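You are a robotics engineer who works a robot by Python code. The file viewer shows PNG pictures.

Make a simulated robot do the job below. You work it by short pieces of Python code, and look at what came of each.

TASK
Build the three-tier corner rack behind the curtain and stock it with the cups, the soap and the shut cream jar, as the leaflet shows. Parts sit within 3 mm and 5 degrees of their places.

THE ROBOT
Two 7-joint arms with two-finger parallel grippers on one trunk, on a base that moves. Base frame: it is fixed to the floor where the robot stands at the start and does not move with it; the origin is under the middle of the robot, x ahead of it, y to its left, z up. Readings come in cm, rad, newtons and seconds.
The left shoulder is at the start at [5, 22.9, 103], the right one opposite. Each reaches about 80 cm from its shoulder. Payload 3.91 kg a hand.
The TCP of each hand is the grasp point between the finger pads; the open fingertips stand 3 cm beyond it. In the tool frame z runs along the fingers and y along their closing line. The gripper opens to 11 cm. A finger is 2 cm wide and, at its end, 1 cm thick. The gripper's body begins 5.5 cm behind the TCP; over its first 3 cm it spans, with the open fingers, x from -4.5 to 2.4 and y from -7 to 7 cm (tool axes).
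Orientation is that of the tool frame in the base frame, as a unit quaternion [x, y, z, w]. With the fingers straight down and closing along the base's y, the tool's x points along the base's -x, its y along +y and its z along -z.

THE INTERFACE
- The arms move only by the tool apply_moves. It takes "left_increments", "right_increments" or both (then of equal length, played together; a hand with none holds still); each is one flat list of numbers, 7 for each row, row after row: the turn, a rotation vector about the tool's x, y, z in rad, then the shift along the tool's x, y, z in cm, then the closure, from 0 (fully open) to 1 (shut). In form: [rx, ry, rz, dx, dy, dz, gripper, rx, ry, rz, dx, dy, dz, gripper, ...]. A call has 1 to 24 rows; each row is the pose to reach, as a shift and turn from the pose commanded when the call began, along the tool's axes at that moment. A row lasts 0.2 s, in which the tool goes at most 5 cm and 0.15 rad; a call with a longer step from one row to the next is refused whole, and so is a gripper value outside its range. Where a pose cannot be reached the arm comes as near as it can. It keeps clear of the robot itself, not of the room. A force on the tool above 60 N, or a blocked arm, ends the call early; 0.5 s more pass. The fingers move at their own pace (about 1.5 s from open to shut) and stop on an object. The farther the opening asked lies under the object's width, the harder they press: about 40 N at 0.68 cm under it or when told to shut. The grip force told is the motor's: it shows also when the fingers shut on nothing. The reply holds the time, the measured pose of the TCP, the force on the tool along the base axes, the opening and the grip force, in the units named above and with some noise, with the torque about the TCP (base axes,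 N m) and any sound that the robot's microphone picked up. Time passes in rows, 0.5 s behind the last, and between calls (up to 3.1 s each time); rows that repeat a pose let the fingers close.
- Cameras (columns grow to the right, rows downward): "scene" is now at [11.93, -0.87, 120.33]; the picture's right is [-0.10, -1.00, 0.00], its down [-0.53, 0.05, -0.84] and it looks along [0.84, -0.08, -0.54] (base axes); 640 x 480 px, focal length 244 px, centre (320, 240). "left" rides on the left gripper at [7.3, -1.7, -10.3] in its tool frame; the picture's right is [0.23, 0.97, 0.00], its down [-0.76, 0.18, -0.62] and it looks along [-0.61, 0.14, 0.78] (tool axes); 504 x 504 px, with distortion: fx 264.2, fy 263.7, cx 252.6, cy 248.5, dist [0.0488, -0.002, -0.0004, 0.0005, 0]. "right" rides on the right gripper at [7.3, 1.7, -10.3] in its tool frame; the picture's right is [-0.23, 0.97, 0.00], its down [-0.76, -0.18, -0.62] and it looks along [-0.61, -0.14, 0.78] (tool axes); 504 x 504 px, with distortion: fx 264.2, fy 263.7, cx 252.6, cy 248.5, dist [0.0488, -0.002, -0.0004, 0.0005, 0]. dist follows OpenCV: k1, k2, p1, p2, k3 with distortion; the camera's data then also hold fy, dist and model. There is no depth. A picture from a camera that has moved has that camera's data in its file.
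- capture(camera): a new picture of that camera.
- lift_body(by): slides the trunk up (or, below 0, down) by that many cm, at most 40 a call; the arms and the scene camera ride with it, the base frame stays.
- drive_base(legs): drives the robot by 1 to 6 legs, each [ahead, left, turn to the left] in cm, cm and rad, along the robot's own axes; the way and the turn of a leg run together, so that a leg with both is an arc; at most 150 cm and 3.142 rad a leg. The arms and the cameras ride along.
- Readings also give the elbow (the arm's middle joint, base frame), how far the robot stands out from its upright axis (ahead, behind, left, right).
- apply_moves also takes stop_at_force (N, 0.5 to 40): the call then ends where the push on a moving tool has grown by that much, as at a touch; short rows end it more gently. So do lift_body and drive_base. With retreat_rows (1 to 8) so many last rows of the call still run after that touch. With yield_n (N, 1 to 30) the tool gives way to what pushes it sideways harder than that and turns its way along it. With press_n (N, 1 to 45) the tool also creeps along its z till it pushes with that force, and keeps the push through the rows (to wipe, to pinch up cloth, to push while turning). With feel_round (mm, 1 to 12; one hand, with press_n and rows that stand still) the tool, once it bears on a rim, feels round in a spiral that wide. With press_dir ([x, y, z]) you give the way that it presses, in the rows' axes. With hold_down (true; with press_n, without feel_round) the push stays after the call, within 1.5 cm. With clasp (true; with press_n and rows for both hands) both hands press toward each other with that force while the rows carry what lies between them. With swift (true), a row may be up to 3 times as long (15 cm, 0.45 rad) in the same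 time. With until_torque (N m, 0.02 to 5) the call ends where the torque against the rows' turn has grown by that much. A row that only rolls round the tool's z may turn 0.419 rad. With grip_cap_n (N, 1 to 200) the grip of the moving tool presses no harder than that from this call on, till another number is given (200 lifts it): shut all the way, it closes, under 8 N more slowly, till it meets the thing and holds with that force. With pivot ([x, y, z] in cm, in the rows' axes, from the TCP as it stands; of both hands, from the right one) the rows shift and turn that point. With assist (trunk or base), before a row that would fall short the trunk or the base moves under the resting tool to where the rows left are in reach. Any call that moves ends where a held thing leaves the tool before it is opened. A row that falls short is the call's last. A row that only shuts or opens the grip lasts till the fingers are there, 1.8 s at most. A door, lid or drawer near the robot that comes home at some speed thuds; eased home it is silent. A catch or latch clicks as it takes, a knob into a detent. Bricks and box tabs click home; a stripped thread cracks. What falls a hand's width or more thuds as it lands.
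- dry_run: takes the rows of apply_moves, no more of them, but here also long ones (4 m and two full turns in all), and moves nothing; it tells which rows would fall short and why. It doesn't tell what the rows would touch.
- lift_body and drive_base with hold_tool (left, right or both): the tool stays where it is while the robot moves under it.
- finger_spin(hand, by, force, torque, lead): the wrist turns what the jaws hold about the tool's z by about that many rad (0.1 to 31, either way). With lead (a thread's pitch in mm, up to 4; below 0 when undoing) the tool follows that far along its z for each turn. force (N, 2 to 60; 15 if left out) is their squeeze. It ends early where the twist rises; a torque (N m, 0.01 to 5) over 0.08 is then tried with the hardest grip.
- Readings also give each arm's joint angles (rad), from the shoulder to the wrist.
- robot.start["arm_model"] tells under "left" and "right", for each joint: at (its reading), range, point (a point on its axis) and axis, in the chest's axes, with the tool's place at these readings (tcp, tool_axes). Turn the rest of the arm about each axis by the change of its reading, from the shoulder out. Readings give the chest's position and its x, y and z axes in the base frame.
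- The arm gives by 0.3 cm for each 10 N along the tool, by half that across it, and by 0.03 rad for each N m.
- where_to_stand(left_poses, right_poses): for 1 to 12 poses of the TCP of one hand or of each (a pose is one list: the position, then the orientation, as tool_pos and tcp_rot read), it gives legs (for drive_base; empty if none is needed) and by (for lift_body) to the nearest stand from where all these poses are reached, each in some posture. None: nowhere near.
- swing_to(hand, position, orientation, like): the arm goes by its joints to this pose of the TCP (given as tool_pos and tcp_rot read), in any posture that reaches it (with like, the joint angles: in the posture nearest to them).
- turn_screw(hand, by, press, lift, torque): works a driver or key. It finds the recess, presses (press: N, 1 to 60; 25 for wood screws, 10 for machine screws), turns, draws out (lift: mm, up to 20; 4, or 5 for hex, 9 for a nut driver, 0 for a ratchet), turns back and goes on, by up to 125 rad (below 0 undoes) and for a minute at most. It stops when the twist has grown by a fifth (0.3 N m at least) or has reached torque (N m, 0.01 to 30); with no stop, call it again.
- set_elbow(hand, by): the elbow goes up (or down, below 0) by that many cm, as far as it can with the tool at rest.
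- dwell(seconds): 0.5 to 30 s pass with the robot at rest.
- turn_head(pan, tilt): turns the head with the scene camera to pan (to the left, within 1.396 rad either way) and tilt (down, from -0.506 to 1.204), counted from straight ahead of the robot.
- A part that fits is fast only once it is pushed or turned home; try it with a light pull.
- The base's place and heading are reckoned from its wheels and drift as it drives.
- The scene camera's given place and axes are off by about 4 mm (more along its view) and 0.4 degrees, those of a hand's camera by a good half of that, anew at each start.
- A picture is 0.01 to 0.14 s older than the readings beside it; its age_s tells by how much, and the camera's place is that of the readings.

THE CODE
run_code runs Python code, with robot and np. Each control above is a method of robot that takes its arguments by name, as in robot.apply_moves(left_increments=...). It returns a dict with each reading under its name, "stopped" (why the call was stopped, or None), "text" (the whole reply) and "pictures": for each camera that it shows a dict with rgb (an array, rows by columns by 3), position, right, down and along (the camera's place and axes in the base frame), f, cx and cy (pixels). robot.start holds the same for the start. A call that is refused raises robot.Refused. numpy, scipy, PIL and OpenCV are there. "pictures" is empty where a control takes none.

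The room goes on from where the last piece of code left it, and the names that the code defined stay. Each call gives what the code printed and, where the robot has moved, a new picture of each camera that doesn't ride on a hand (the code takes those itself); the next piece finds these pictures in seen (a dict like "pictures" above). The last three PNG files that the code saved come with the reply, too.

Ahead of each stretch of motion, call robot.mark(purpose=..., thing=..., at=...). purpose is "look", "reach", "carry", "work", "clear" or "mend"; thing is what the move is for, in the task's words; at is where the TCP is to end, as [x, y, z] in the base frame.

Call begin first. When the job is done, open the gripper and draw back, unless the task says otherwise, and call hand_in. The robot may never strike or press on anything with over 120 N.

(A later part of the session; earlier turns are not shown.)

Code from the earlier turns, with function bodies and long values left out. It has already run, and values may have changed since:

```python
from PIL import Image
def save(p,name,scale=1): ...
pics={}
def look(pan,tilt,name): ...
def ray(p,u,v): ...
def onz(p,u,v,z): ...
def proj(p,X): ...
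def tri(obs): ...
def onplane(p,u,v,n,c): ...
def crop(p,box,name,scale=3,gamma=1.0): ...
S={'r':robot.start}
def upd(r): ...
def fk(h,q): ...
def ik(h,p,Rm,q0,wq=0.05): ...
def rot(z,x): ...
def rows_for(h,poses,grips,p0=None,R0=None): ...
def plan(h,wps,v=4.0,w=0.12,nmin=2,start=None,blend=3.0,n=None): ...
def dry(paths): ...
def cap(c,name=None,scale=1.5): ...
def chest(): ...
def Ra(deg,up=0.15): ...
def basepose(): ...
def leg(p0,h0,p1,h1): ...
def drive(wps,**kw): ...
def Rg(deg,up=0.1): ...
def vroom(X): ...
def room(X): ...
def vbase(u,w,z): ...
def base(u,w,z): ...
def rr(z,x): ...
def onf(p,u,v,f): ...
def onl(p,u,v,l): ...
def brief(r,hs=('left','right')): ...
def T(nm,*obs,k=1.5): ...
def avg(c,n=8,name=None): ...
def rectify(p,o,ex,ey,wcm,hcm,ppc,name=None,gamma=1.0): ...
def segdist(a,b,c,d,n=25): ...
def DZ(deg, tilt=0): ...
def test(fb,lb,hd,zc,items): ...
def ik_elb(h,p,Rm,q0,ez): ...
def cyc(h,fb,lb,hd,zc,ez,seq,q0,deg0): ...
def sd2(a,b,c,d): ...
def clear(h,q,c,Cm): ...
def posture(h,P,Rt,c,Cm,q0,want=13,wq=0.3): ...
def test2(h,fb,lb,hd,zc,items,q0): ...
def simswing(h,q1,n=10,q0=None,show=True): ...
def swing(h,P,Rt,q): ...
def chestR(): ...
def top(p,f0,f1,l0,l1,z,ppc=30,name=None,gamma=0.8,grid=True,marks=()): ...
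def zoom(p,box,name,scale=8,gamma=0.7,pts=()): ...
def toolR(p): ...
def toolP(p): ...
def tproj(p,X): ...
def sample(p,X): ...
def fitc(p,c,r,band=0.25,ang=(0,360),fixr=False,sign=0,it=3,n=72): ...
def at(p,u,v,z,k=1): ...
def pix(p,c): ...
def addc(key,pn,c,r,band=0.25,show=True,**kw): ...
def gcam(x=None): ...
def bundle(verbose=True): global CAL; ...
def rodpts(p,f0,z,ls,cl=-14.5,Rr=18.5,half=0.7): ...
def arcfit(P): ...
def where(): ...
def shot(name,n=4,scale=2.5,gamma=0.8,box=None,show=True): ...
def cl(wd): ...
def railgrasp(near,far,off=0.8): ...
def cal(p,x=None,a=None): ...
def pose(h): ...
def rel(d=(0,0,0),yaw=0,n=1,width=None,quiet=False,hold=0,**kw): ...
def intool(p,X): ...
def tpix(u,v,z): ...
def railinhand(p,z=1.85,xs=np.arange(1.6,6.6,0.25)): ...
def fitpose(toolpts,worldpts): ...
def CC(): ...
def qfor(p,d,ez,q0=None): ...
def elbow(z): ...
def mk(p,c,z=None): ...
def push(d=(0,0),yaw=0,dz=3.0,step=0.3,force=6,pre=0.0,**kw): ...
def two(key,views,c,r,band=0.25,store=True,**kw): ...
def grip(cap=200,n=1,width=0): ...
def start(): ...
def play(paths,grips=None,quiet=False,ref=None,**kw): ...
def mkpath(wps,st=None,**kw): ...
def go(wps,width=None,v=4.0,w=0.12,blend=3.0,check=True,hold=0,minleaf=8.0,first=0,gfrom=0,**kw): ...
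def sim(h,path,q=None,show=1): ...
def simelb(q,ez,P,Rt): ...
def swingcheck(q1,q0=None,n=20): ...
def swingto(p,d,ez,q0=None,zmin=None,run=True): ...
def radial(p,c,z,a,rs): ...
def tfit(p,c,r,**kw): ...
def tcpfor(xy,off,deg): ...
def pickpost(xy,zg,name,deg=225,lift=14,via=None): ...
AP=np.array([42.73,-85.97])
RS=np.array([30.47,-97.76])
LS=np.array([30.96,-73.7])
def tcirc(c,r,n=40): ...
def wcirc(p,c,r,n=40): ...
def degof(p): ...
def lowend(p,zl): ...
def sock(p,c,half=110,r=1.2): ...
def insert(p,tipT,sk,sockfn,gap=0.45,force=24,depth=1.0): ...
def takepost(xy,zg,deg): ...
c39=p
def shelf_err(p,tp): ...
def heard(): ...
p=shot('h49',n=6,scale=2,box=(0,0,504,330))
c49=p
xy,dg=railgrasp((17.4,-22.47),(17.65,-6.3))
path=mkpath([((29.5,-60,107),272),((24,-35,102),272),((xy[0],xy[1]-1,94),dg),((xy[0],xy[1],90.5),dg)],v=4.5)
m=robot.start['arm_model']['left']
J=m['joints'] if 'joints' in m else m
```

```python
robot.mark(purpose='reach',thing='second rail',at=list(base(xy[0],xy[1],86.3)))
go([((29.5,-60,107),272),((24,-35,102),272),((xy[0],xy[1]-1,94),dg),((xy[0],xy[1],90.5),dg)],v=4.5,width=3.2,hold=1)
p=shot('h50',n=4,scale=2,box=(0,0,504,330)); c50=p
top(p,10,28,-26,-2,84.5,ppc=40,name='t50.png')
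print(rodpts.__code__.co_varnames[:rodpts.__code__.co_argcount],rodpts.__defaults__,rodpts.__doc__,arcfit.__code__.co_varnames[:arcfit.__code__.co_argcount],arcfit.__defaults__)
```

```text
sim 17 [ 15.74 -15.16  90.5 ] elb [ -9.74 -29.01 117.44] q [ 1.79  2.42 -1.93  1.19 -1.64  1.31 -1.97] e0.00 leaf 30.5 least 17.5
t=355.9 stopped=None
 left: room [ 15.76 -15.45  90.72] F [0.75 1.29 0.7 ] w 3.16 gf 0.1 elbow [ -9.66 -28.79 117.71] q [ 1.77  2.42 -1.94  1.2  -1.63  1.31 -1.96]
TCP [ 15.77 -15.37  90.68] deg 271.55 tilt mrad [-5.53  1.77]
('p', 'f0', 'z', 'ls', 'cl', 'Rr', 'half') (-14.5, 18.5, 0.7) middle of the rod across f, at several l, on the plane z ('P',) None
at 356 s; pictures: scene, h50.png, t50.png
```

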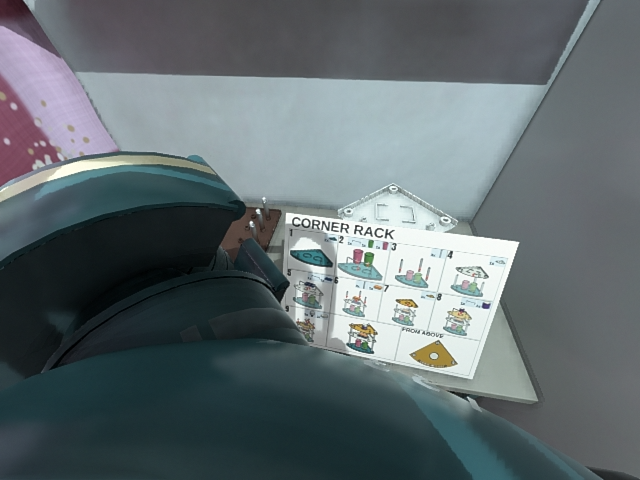

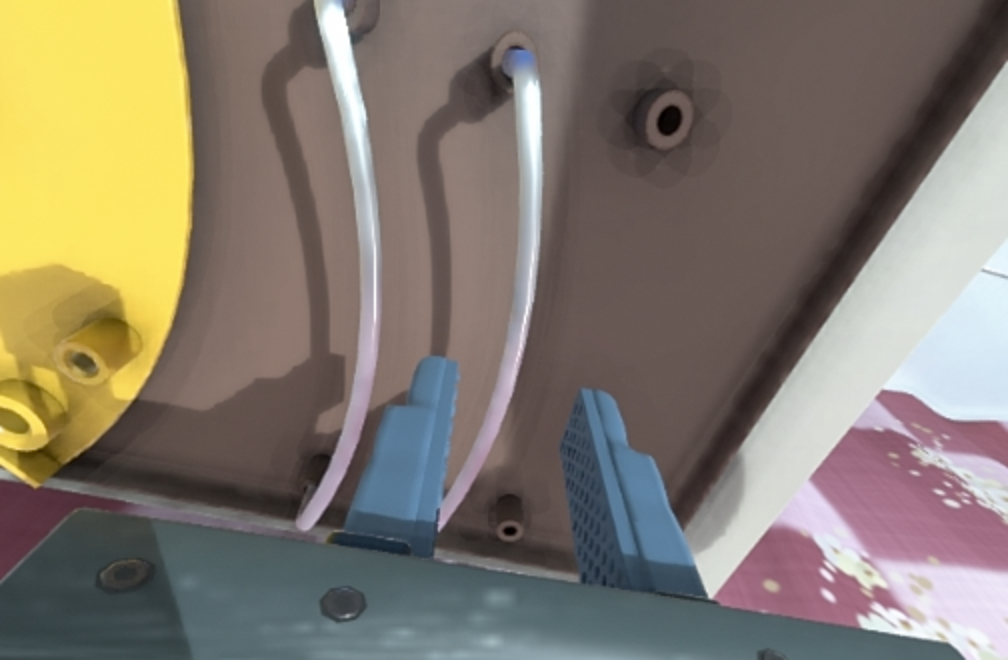

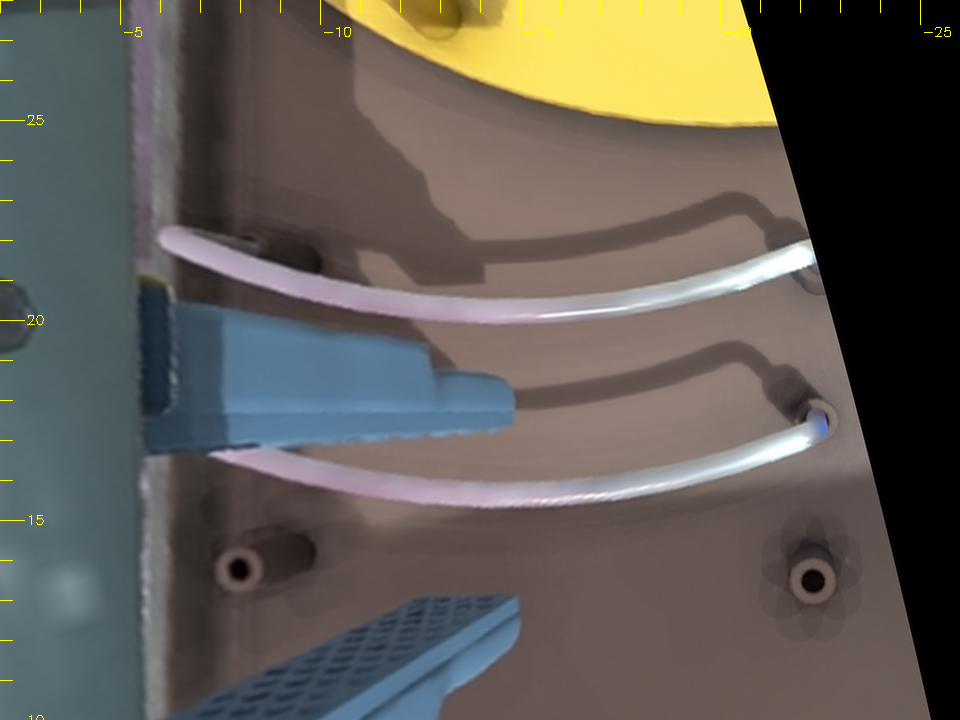

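```python
P=rodpts(c50,15.65,84.5,np.arange(-21,-8.9,1.0)); print(np.round(P,2)); 
try: print(arcfit(P))
except Exception as e: print(e)
rel((15.69-15.77,-15.16+15.37,86.3-90.68),-0.05,n=4,hold=1)
grip(40)
p=shot('h51',n=4,scale=2,box=(0,0,504,330)); c51=p
top(p,10,28,-26,-2,84.5,ppc=40,name='t51.png')
```

```text
[[ 16.7  -21.     0.62]
 [ 16.39 -20.     0.64]
 [ 16.15 -19.     0.64]
 [ 16.12 -18.     1.  ]
 [ 16.   -17.     1.04]
 [ 15.71 -16.     0.64]
 [ 15.68 -15.     0.64]
 [ 15.68 -14.     0.68]
 [ 15.71 -13.     0.64]
 [ 15.81 -12.     0.62]
 [ 15.96 -11.     0.64]
 [ 16.39 -10.     1.04]
 [ 16.64  -9.     1.1 ]]
(array([ 34.18, -14.85,  18.51]), np.float64(0.05939890882350204))
t=357.0 stopped=None
 left: room [ 15.64 -14.86  86.33] F [-0.29 -0.72 -0.2 ] w 3.16 gf 0.1 elbow [ -8.49 -29.14 115.74] q [ 1.86  2.4  -2.06  1.1  -1.64  1.23 -2.  ]
TCP [ 15.62 -14.88  86.25] deg 271.59 tilt mrad [-3.46  1.79]
t=358.0 stopped=None
 left: room [ 15.74 -15.08  86.32] F [ 2.98  0.84 -0.7 ] w 0.45 gf 40.5 elbow [ -8.58 -29.29 115.7 ] q [ 1.86  2.4  -2.06  1.1  -1.64  1.22 -2.01]
at 358 s; pictures: scene, h51.png, t51.png
```

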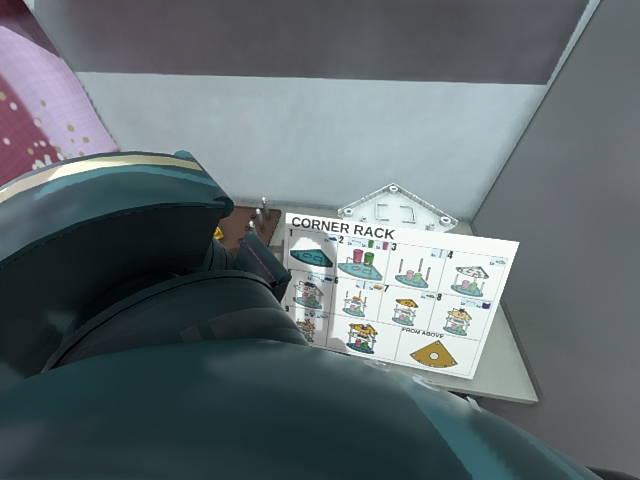

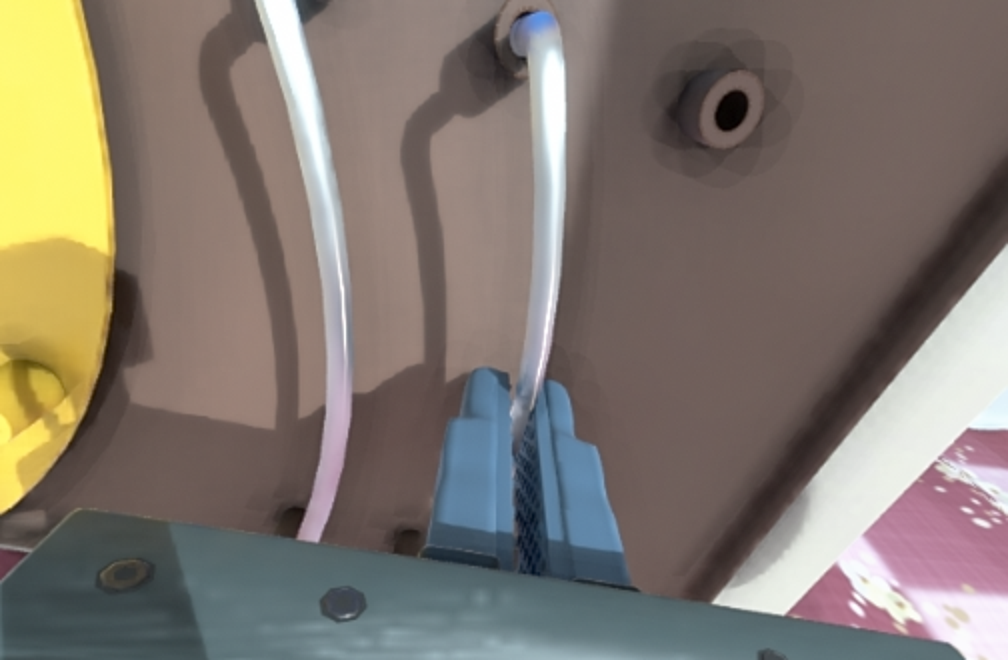

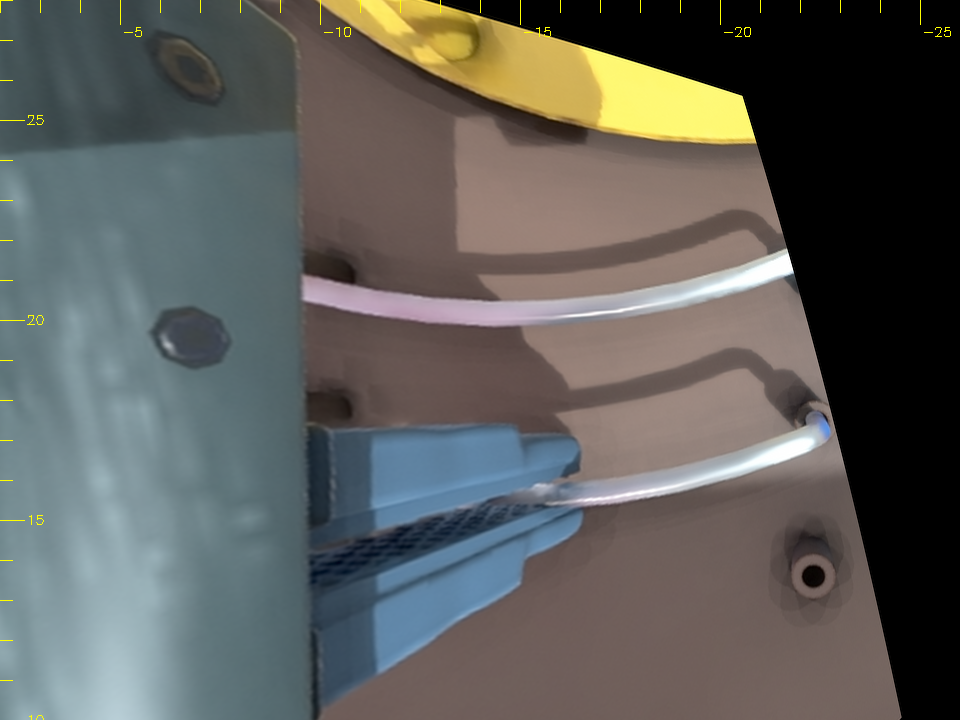

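```python
where()
hn=fitc(c51,(17.4,-22.47,82.45),0.65,band=0.2); print(hn)
print(fitc(c51,(12.95,-22.4,82.45),0.65,band=0.3), fitc(c50,(12.95,-22.4,82.45),0.65,band=0.3), fitc(c50,(13.2,-6.2,82.45),0.65,band=0.3))
legs=[intool(c51,np.array([17.4,-22.47,80.45])),intool(c51,np.array([17.65,-6.25,80.45]))]; print(legs)
robot.mark(purpose='carry',thing='second rail',at=list(base(25.4,-86.4,101.7)))
rel((0.08,0,4.0),0,n=4,hold=1)
p=shot('h52',n=4,scale=2,box=(0,0,504,330)); c52=p
zoom(c52,(220,0,320,80),'z52.png',scale=8,pts=[tpix_ for tpix_ in []])
zoom(cal(pics['h8']),(220,0,320,80),'z8.png',scale=8)
```

```text
TCP [ 15.75 -14.99  86.3 ] deg 271.37 tilt mrad [-3.64  1.35]
(array([ 17.38, -22.44,  82.45]), np.float64(0.6156426213662537), 0.013583050740140563)
(array([ 13.05, -22.45,  82.45]), np.float64(0.4858059432455365), 0.02186581315166367) (array([ 12.99, -22.48,  82.45]), np.float64(0.4796383707274153), 0.02375587214555773) (array([13.24, -6.16, 82.45]), np.float64(0.6405337962521558), 0.014580256936197952)
[array([ 7.52, -1.49,  5.84]), array([-8.69, -2.13,  5.86])]
t=359.3 stopped=None
 left: room [ 15.58 -14.91  90.41] F [-0.03  0.41 -0.3 ] w 0.45 gf 40.2 elbow [ -9.55 -28.99 117.35] q [ 1.77  2.42 -1.94  1.18 -1.62  1.3  -1.98]
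TCP [ 15.55 -14.86  90.33] deg 271.57 tilt mrad [-7.13  1.22]
at 359 s; pictures: scene, h52.png, z52.png, z8.png
```

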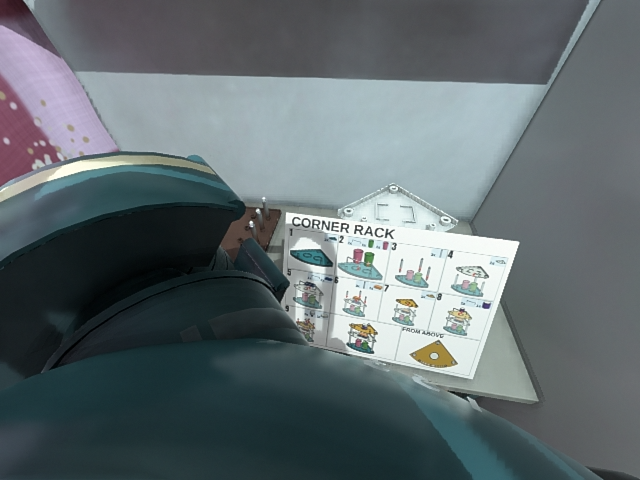

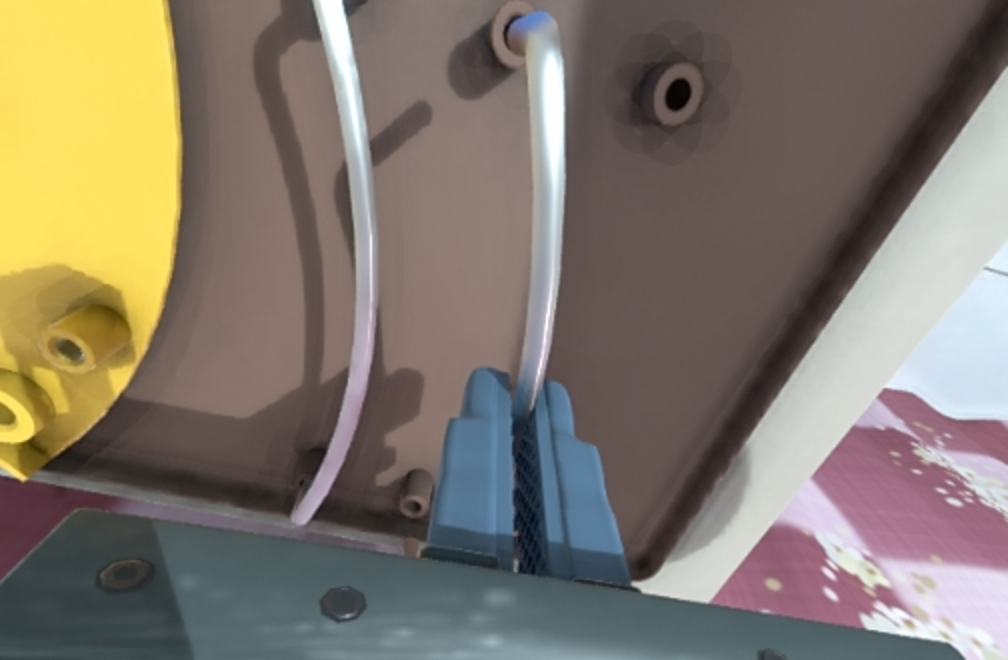

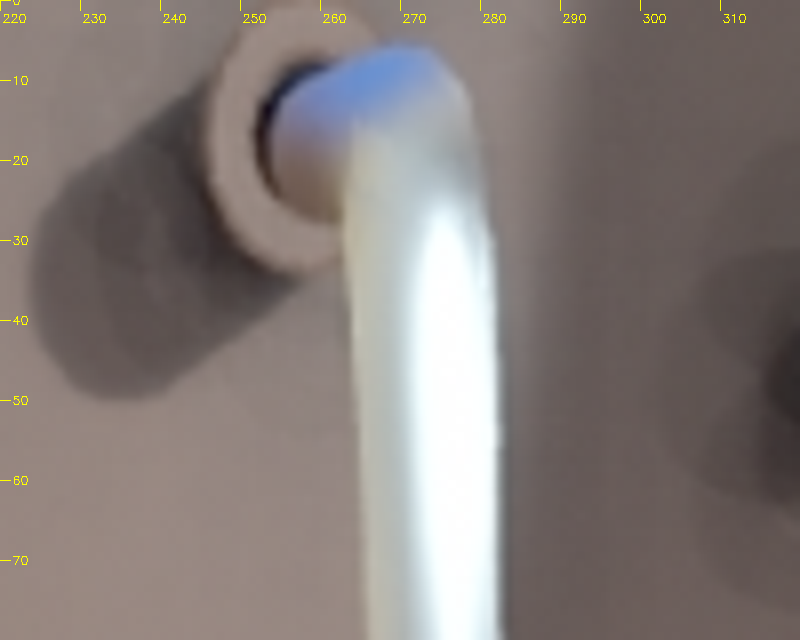

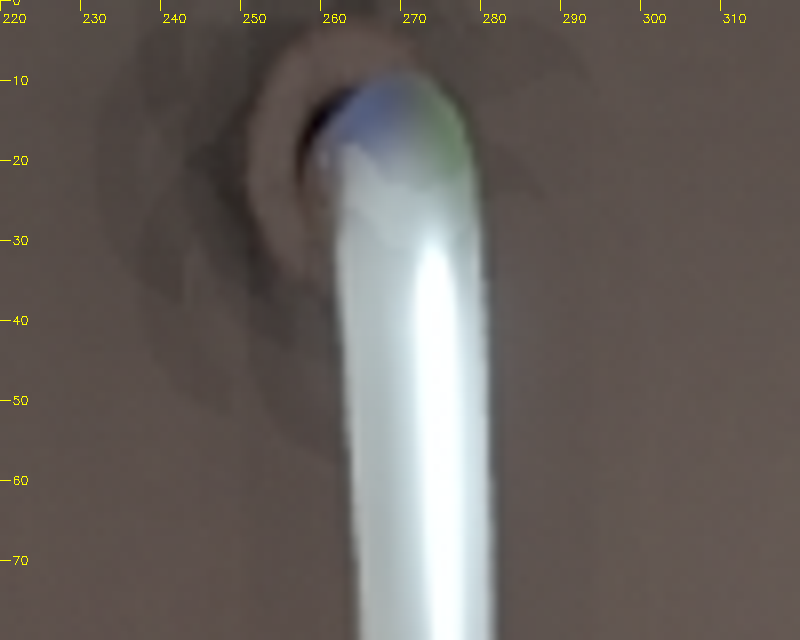

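```python
print(tpix.__doc__, tcirc.__doc__)
print(fitc(c52,(17.65,-6.25,82.45),0.62,band=0.25), fitc(c52,(17.65,-6.25,82.45),0.33,band=0.15))
print(fitc(c52,(17.4,-22.45,82.45),0.62,band=0.2))
pts=list(tcirc((7.52,-1.49,5.85),0.3))+list(tcirc((7.52,-1.49,1.8),0.3))+list(tcirc((7.52,-1.49,3.85),0.3))
zoom(c51,(235,0,300,50),'z51.png',scale=12,pts=pts)
zoom(c52,(235,0,300,50),'z52.png',scale=12,pts=pts)
```

```text
None None
(array([17.72, -6.23, 82.45]), np.float64(0.48254750216658365), 0.019547431013112036) (array([17.64, -6.37, 82.45]), np.float64(0.345650525390804), 0.008570679685982383)
(array([ 17.32, -22.42,  82.45]), np.float64(0.6082290084692588), 0.008897892126517986)
at 359 s; pictures: z51.png, z52.png
```

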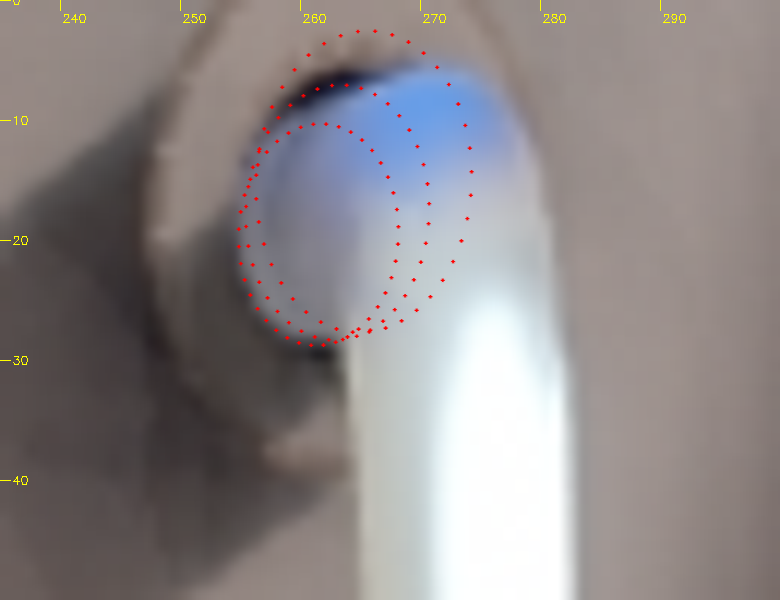

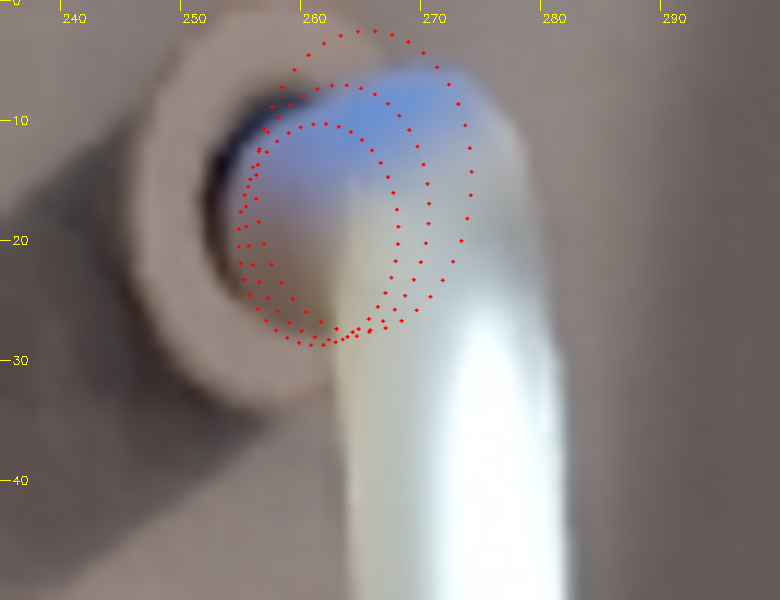

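```python
legsT=[(7.54,-1.545),(-8.68,-2.13)]
t,dg,err=fitpose(legsT,[(26.91,-93.74),(27.24,-77.49)]); print(t,dg,err)
wps=[((19,-23,97),271),((28.5,-48,106),270),((28,-70,108.5),dg),((t[0],t[1]+2,108),dg),((t[0],t[1],105.2),dg)]
print(sim('left',mkpath(wps,v=4.0),show=2))
```

```text
[ 25.25 -86.21] 270.9021826016583 0.011399837750403208
sim 0 [ 16.17 -16.32  91.53] elb [ -9.94 -28.84 118.28] q [ 1.74  2.43 -1.91  1.25 -1.62  1.32 -1.92] e0.00 leaf 30.4 least 30.4
sim 2 [ 18.65 -22.2   96.23] elb [-10.25 -28.62 120.44] q [ 1.65  2.43 -1.79  1.5  -1.62  1.4  -1.7 ] e0.00 leaf 30.4 least 30.4
sim 4 [ 21.28 -29.01  99.16] elb [ -8.61 -28.56 121.43] q [ 1.62  2.38 -1.71  1.69 -1.62  1.46 -1.48] e0.00 leaf 30.4 least 30.4
sim 6 [ 23.96 -36.04 101.7 ] elb [ -5.21 -28.83 121.94] q [ 1.6   2.27 -1.64  1.81 -1.6   1.53 -1.25] e0.00 leaf 28.2 least 28.2
sim 8 [ 26.63 -43.07 104.23] elb [ -0.38 -29.88 122.21] q [ 1.6   2.11 -1.57  1.86 -1.58  1.6  -1.05] e0.00 leaf 24.8 least 24.8
sim 10 [ 28.43 -50.36 106.26] elb [  4.8  -31.99 122.4 ] q [ 1.61  1.93 -1.52  1.89 -1.56  1.67 -0.84] e0.00 leaf 22.4 least 22.4
sim 12 [ 28.27 -58.24 107.16] elb [  9.53 -34.99 122.64] q [ 1.62  1.75 -1.5   1.94 -1.54  1.69 -0.6 ] e0.00 leaf 20.0 least 20.0
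sim 14 [ 28.09 -66.13 108.06] elb [ 14.39 -39.67 123.02] q [ 1.63  1.53 -1.49  1.92 -1.52  1.7  -0.4 ] e0.00 leaf 18.9 least 18.9
sim 16 [ 27.23 -73.96 108.36] elb [ 18.25 -45.54 123.43] q [ 1.63  1.3  -1.49  1.86 -1.52  1.7  -0.22] e0.00 leaf 18.0 least 18.0
sim 18 [ 25.72 -81.75 108.09] elb [ 20.74 -52.29 123.69] q [ 1.62  1.07 -1.5   1.77 -1.52  1.68 -0.08] e0.00 leaf 17.0 least 17.0
sim 20 [ 25.25 -86.21 105.2 ] elb [ 21.46 -56.42 122.82] q [ 1.57  0.94 -1.53  1.68 -1.56  1.62 -0.04] e0.00 leaf 15.2 least 15.2
[ 1.57  0.94 -1.53  1.68 -1.56  1.62 -0.04]
at 359 s; pictures: none, as the robot has not moved
```

```python
go(wps,v=4.0,hold=1)
p=shot('h53',n=6,scale=2,box=(0,0,504,330)); c53=p
for r_ in (0.77,):
    print(fitc(c53,(26.91,-93.74,97.9),r_,band=0.3))
print(fitc(c53,(27.24,-77.49,97.9),0.77,band=0.3))
pts=list(tcirc((7.54,-1.545,5.85),0.3))+list(wcirc(c53,(26.91,-93.74,97.9),0.77))+list(wcirc(c53,(26.91,-93.74,97.9),0.35))
zoom(c53,(220,0,310,70),'z53.png',scale=10,pts=pts)
```

```text
sim 20 [ 25.25 -86.21 105.2 ] elb [ 21.46 -56.42 122.82] q [ 1.57  0.94 -1.53  1.68 -1.56  1.62 -0.04] e0.00 leaf 15.2 least 15.2
t=364.2 stopped=None
 left: room [ 25.4  -86.07 104.93] F [ 0.18 -0.57 -1.2 ] w 0.45 gf 39.9 elbow [ 21.28 -56.12 122.67] q [ 1.55  0.94 -1.52  1.67 -1.58  1.62 -0.05]
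TCP [ 25.42 -86.04 104.88] deg 271.03 tilt mrad [3.97 4.66]
(array([ 26.81, -93.84,  97.9 ]), np.float64(0.8773040648442219), 0.008696502008085406)
(array([ 27.2 , -77.44,  97.9 ]), np.float64(0.7636942112508116), 0.0064507626210999185)
at 364 s; pictures: scene, h53.png, z53.png
```

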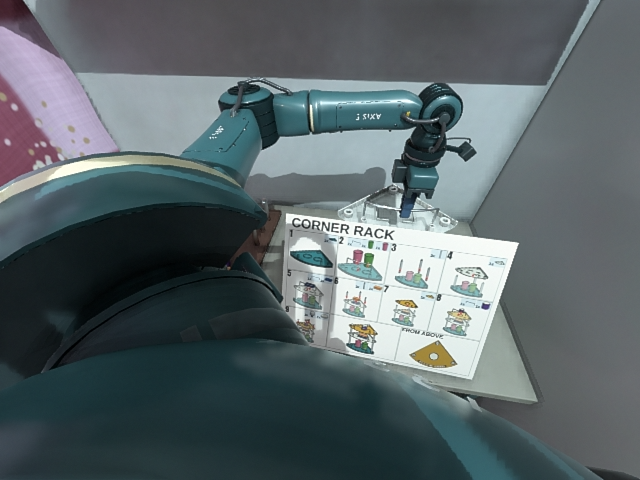

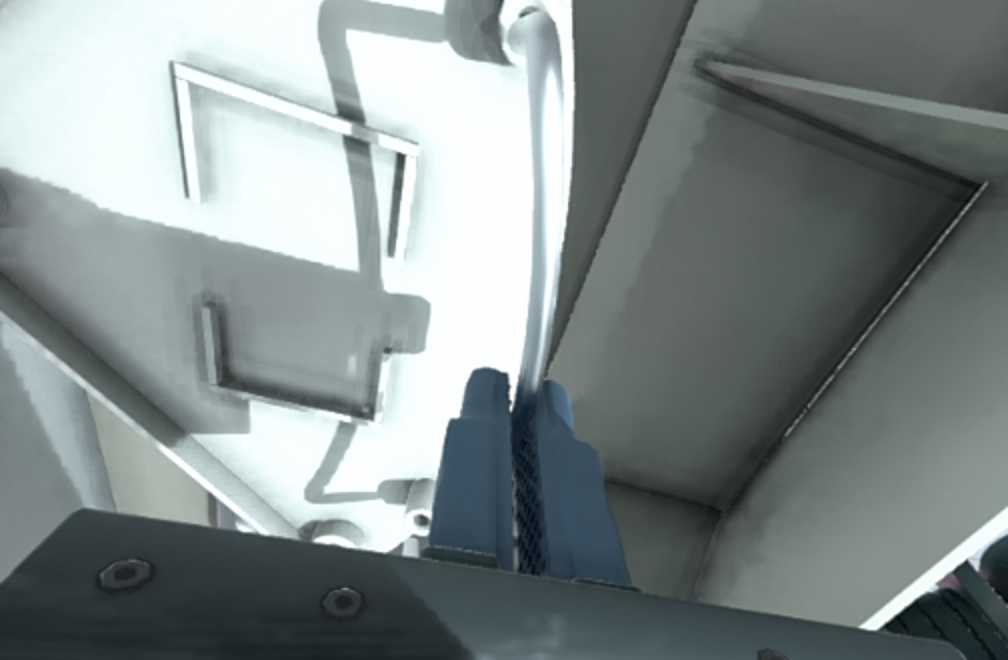

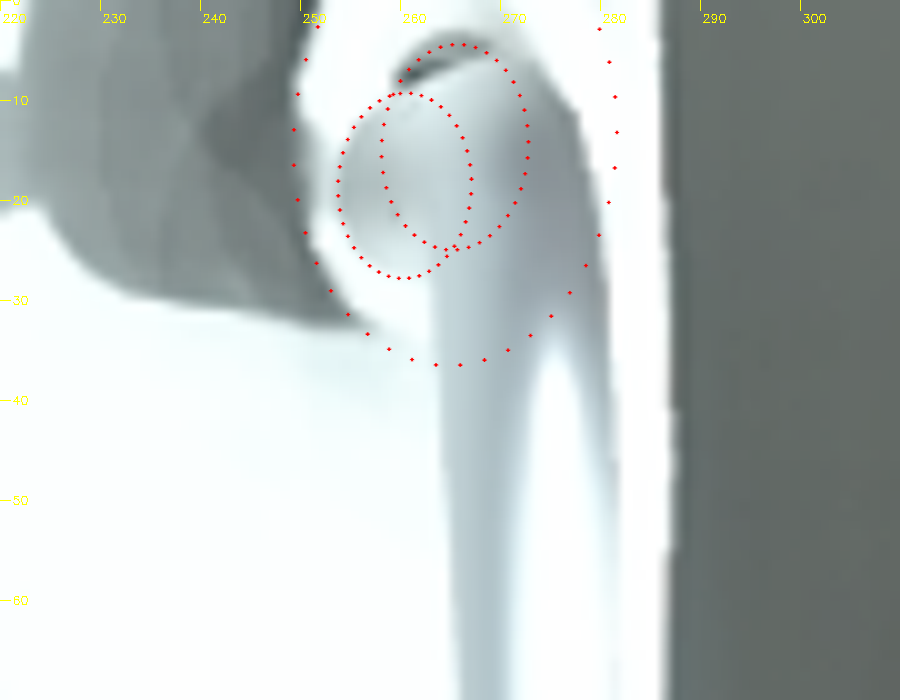

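```python
def pts_err(p,tp,tg):
    W=np.array([room(p['P']+p['R'].apply(np.array(t))) for t in tp]); tg=np.array(tg)
    d=tg-W[:,:2]
    a=W[:,:2]-W[:,:2].mean(0); b=tg-tg.mean(0)
    yaw=np.degrees(np.arctan2((a[:,0]*b[:,1]-a[:,1]*b[:,0]).sum(),(a*b).sum()))
    # shift of the TCP that goes with this yaw
    tc=room(p['P'])[:2]; th=np.radians(yaw); Rm=np.array([[np.cos(th),-np.sin(th)],[np.sin(th),np.cos(th)]])
    sh=tg.mean(0)-(tc+Rm@(W[:,:2].mean(0)-tc))
    print('pts',W.round(2).tolist(),'err',d.round(2).tolist(),'yaw',round(yaw,2),'shift',sh.round(2))
    return sh,yaw,W[:,2].mean()
tpR=[(7.54,-1.545,5.85),(-8.68,-2.13,5.85)]; tgR=[(26.9,-93.76),(27.22,-77.47)]
d,yw,zt=pts_err(c53,tpR,tgR)
rel((d[0]*0.8,d[1]*0.8,98.3-zt),yw,n=2,hold=1)
p=shot('h54',n=6,show=False)
d,yw,zt=pts_err(p,tpR,tgR)
pts=list(tcirc((7.54,-1.545,5.85),0.3))+list(wcirc(p,(26.9,-93.76,97.9),0.77))+list(wcirc(p,(26.9,-93.76,97.9),0.35))
zoom(p,(220,0,310,70),'z54.png',scale=10,pts=pts)
```

```text
pts [[27.12, -93.53, 99.0], [27.42, -77.3, 99.08]] err [[-0.22, -0.23], [-0.2, -0.17]] yaw -0.09 shift [-0.21 -0.2 ]
t=365.0 stopped=None
 left: room [ 25.34 -86.37 104.2 ] F [ 0.19 -0.26  0.2 ] w 0.45 gf 40.5 elbow [ 21.18 -56.83 122.39] q [ 1.54  0.93 -1.52  1.67 -1.59  1.6  -0.04]
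TCP [ 25.33 -86.34 104.25] deg 270.91 tilt mrad [3.13 4.45]
pts [[27.01, -93.83, 98.37], [27.33, -77.6, 98.44]] err [[-0.11, 0.07], [-0.11, 0.13]] yaw 0.03 shift [-0.11  0.1 ]
at 365 s; pictures: scene, z54.png
```

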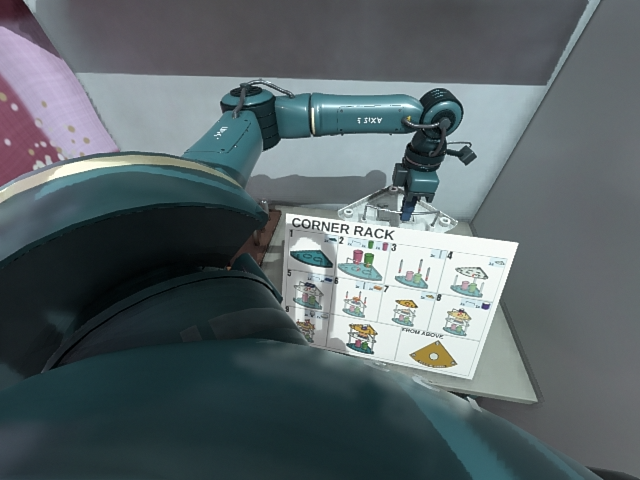

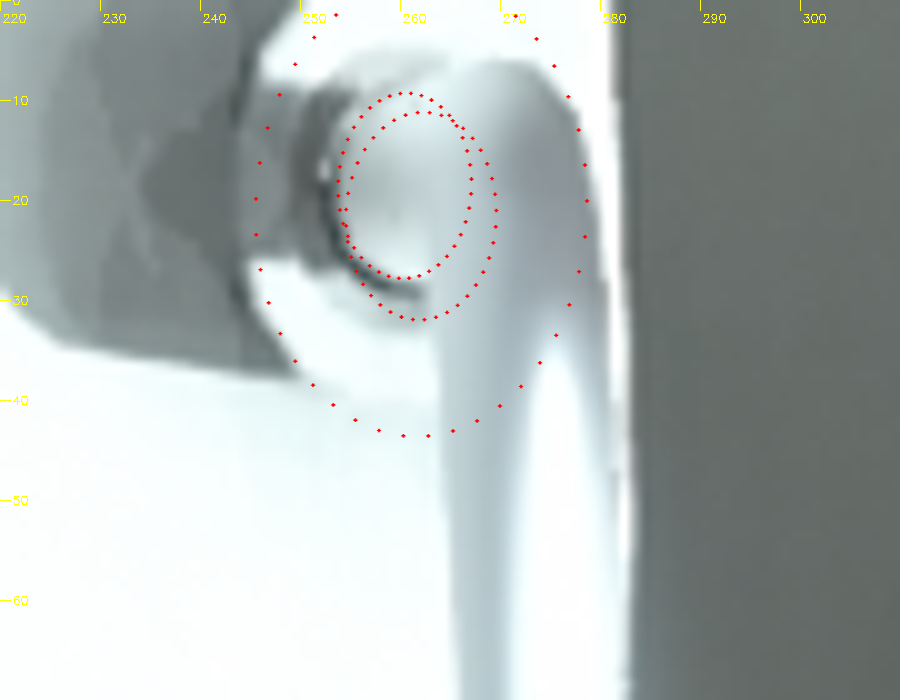

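```python
push((0.0,0.03),0,dz=3.0,step=0.25,force=6,pre=0.0); heard()
p=shot('h55',n=4,scale=2,box=(0,0,504,330))
d,yw,zt=pts_err(p,tpR,tgR)
```

```text
t=368.4 stopped=stopped in row 13 (left hand): the force on the tool changed by as much as was asked; the commanded pose now lies on the row's line, as far along as the tool got
 left: room [ 25.15 -86.36 101.68] F [-0.16  0.16 -0.3 ] w 0.45 gf 39.9 elbow [ 21.6  -56.51 121.41] q [ 1.49  0.93 -1.54  1.68 -1.62  1.55 -0.04]
TCP [ 25.13 -86.4  101.66] deg 270.91 tilt mrad [4.53 3.04]
torque [-0.07 -0.01  0.02]
HEARD: []
pts [[26.83, -93.9, 95.79], [27.15, -77.67, 95.84]] err [[0.07, 0.14], [0.07, 0.2]] yaw 0.03 shift [0.07 0.17]
at 368 s; pictures: scene, h55.png
```

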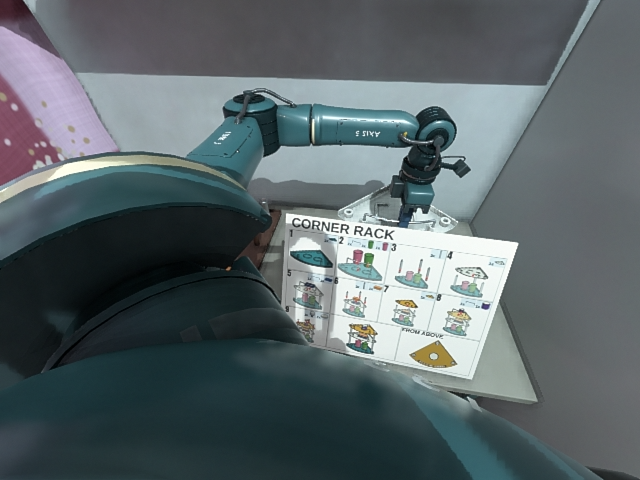

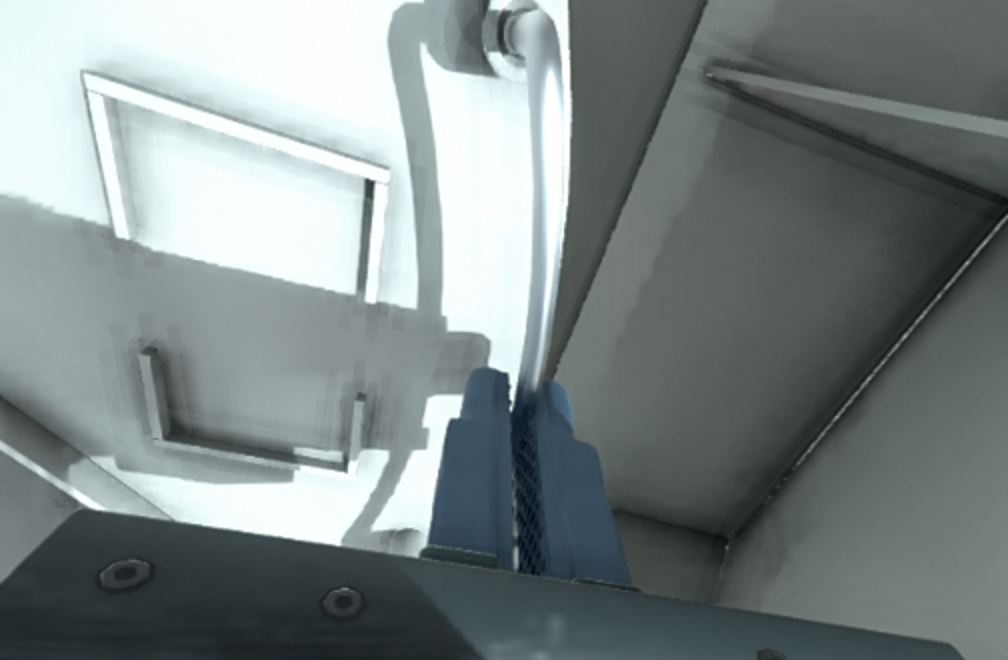

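```python
h17=cal(pics['h17']); h3=cal(pics['h3']); h16=cal(pics['h16']); h22=cal(pics['h22']); h21=cal(pics['h21'])
z=82.3
a=top(c39,14,29,-33,-22,z,ppc=45); b=top(h17,14,29,-33,-22,z,ppc=45); c=top(h16,14,29,-33,-22,z,ppc=45)
Image.fromarray(np.hstack([a,b,c])).save('dish.png')
z=82.3
a=top(h3,11,23,-51,-37,z,ppc=40); b=top(h22,11,23,-51,-37,z,ppc=40); c=top(h21,11,23,-51,-37,z,ppc=40)
Image.fromarray(np.hstack([a,b,c])).save('soap.png')
```

```text
at 368 s; pictures: dish.png, soap.png
```

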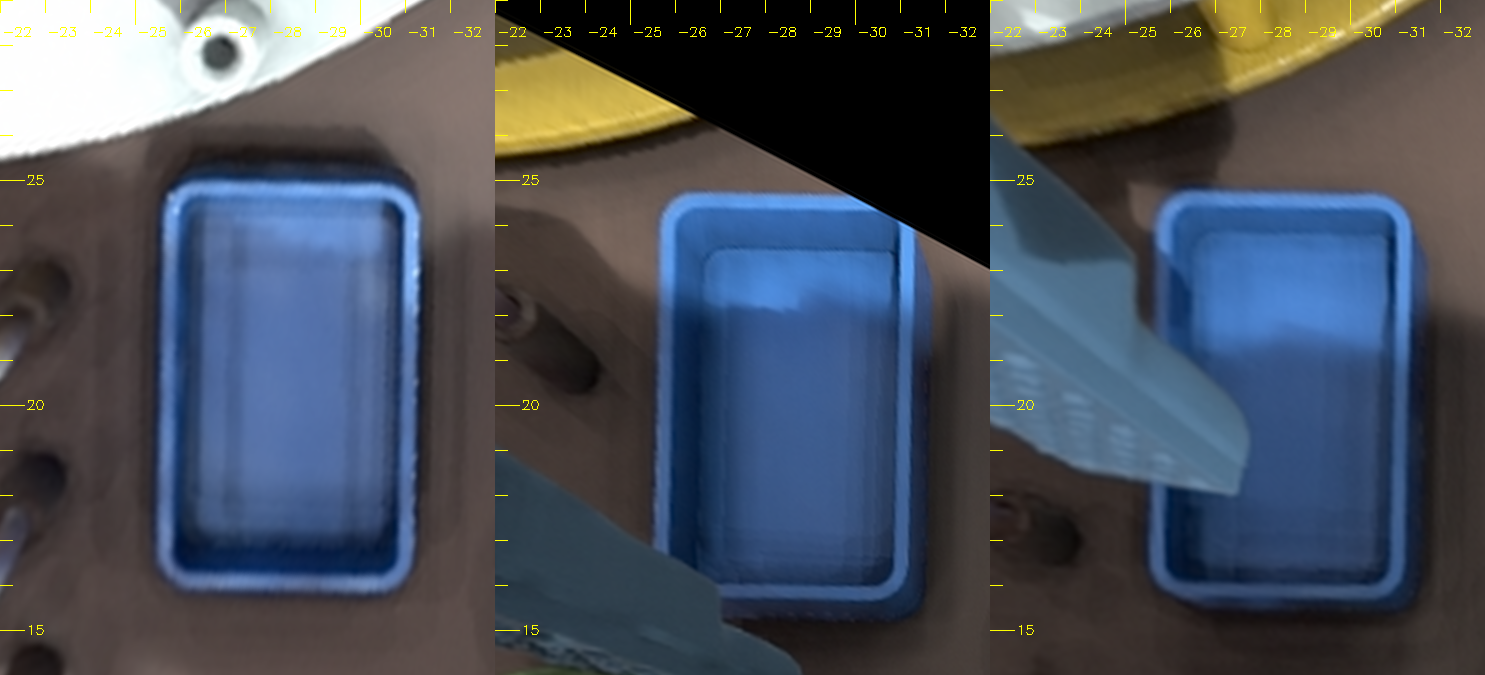

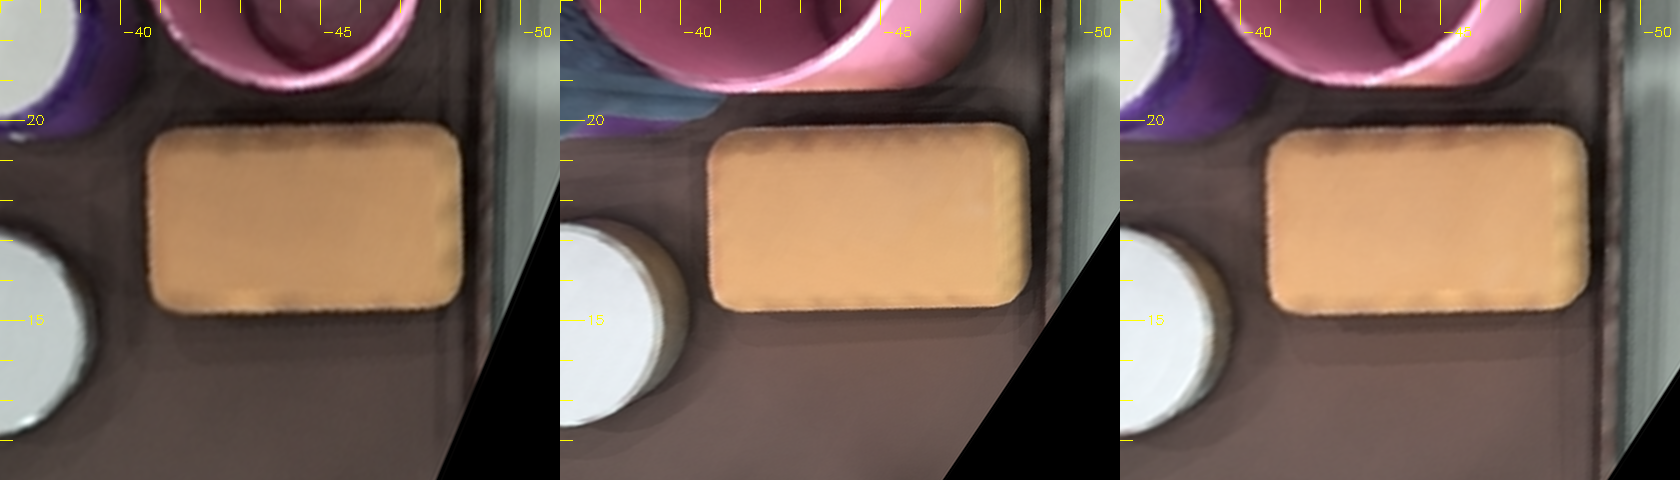

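```python
wps=[((25.2,-86.3,106.5),271),((28.5,-72,109),280),((28.5,-52,106),310),((21.5,-31,95),355),((20.33,-28.35,88.5),358.8)]
S['cmd']=None
print(sim('left',mkpath(wps,v=4.5),show=3))
robot.mark(purpose='clear',thing='second rail',at=list(base(25.2,-86.3,106.5)))
grip(200,width=3.2)
robot.mark(purpose='reach',thing='soap dish',at=list(base(20.33,-28.35,83.75)))
go(wps,v=4.5,width=7.0,gfrom=2,hold=1)
p=shot('h56',n=4,scale=2,box=(0,0,504,330)); c56=p
top(p,14,29,-36,-20,82.1,ppc=50,name='t56.png')
```

```text
sim 0 [ 25.16 -86.36 103.78] elb [ 21.41 -56.56 122.2 ] q [ 1.53  0.93 -1.52  1.67 -1.6   1.59 -0.04] e0.00 leaf 14.7 least 14.7
sim 3 [ 27.42 -76.66 108.19] elb [ 19.32 -47.94 123.5 ] q [ 1.6   1.22 -1.47  1.81 -1.53  1.69 -0.08] e0.00 leaf 17.6 least 14.7
sim 6 [ 28.5  -64.19 107.83] elb [ 13.34 -38.48 123.17] q [ 1.6   1.58 -1.47  1.91 -1.53  1.69 -0.09] e0.00 leaf 19.2 least 14.7
sim 9 [ 28.27 -51.84 105.71] elb [  5.48 -32.31 122.95] q [ 1.58  1.9  -1.52  1.91 -1.55  1.63 -0.09] e0.00 leaf 21.4 least 14.7
sim 12 [ 25.37 -42.6  101.08] elb [ -1.55 -29.5  122.87] q [ 1.56  2.15 -1.66  1.89 -1.6   1.48 -0.  ] e0.00 leaf 22.9 least 14.7
sim 15 [ 22.33 -33.5   96.31] elb [ -6.52 -28.62 122.19] q [ 1.58  2.31 -1.81  1.77 -1.63  1.34  0.06] e0.00 leaf 28.2 least 14.7
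sim 18 [ 20.33 -28.35  88.5 ] elb [ -7.22 -28.74 119.54] q [ 1.69  2.33 -2.07  1.58 -1.67  1.16  0.04] e0.00 leaf 30.5 least 14.7
[ 1.69  2.33 -2.07  1.58 -1.67  1.16  0.04]
t=369.1 stopped=None
 left: room [ 25.15 -86.36 101.68] F [ 0.65 -0.74  0.9 ] w 3.24 gf 0.1 elbow [ 21.6  -56.51 121.41] q [ 1.49  0.93 -1.54  1.68 -1.62  1.55 -0.04]
sim 18 [ 20.33 -28.35  88.5 ] elb [ -7.22 -28.73 119.53] q [ 1.69  2.33 -2.07  1.58 -1.67  1.16  0.04] e0.00 leaf 30.5 least 14.7
t=373.5 stopped=None
 left: room [ 20.67 -28.72  88.5 ] F [ 0.63 -0.32  1.3 ] w 7.03 gf 0.0 elbow [ -6.87 -28.73 120.25] q [ 1.67  2.31 -2.07  1.57 -1.64  1.14  0.04]
TCP [ 20.7  -28.61  88.5 ] deg 358.66 tilt mrad [ 2.92 -0.32]
at 373 s; pictures: scene, h56.png, t56.png
```

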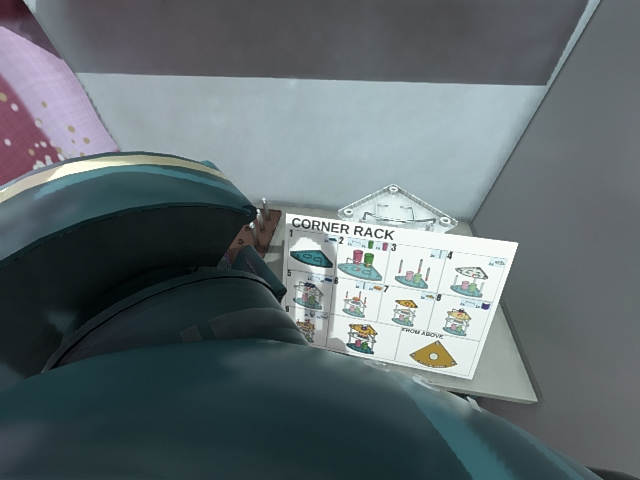

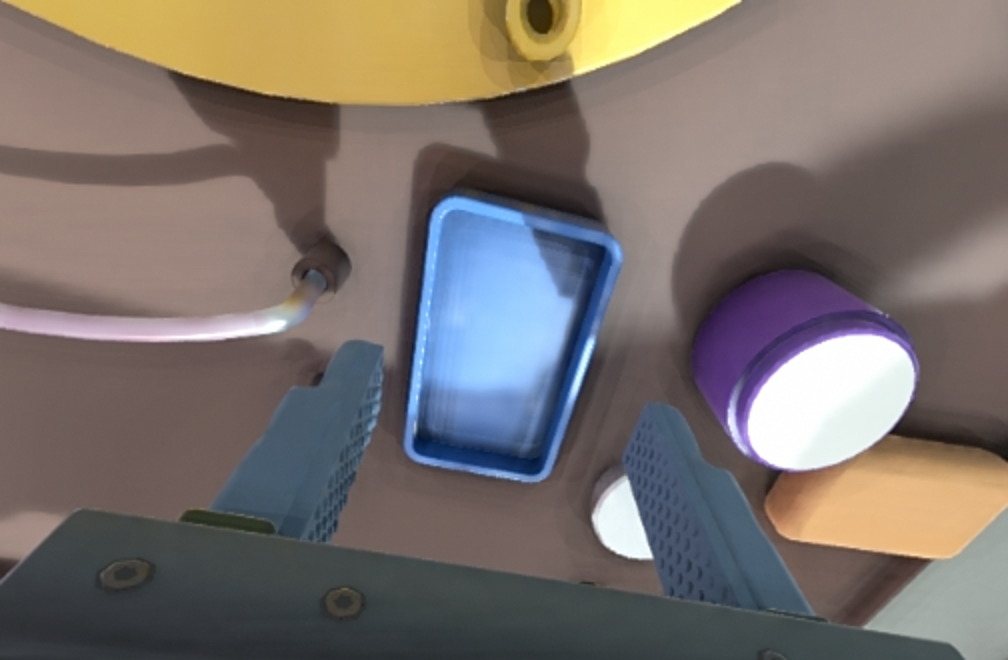

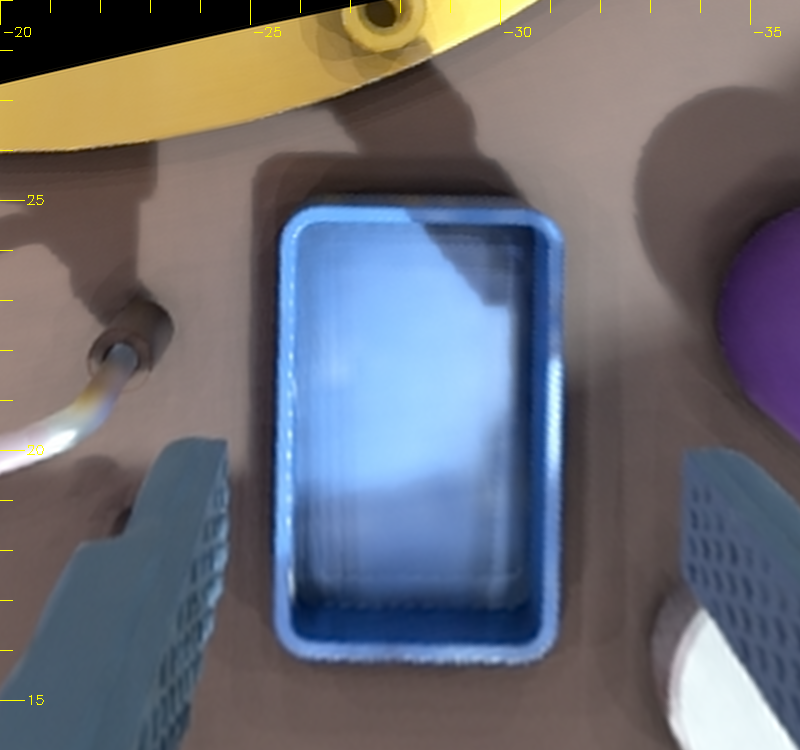

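```python
rel((20.3-20.7+0.05,-28.38+28.61-0.05,83.85-88.5),0.3,n=4,hold=1)
grip(15)
where()
p=shot('h57',n=4,scale=2,box=(0,0,504,330)); c57=p
top(p,14,29,-36,-20,82.1,ppc=50,name='t57.png')
```

```text
t=374.6 stopped=None
 left: room [ 19.83 -28.15  83.82] F [-0.64 -0.62 -0.5 ] w 7.03 gf 0.1 elbow [ -5.74 -29.07 118.07] q [ 1.75  2.29 -2.24  1.5  -1.66  1.03  0.02]
TCP [ 19.85 -28.14  83.85] deg 358.61 tilt mrad [ 2.25 -0.71]
t=376.3 stopped=None
 left: room [ 19.85 -28.13  83.87] F [-0.03  0.1   0.4 ] w 5.63 gf 11.6 elbow [ -5.74 -29.07 118.07] q [ 1.75  2.29 -2.23  1.5  -1.66  1.03  0.02]
TCP [ 19.88 -28.17  83.87] deg 358.84 tilt mrad [ 4.07 -1.69]
at 376 s; pictures: scene, h57.png, t57.png
```

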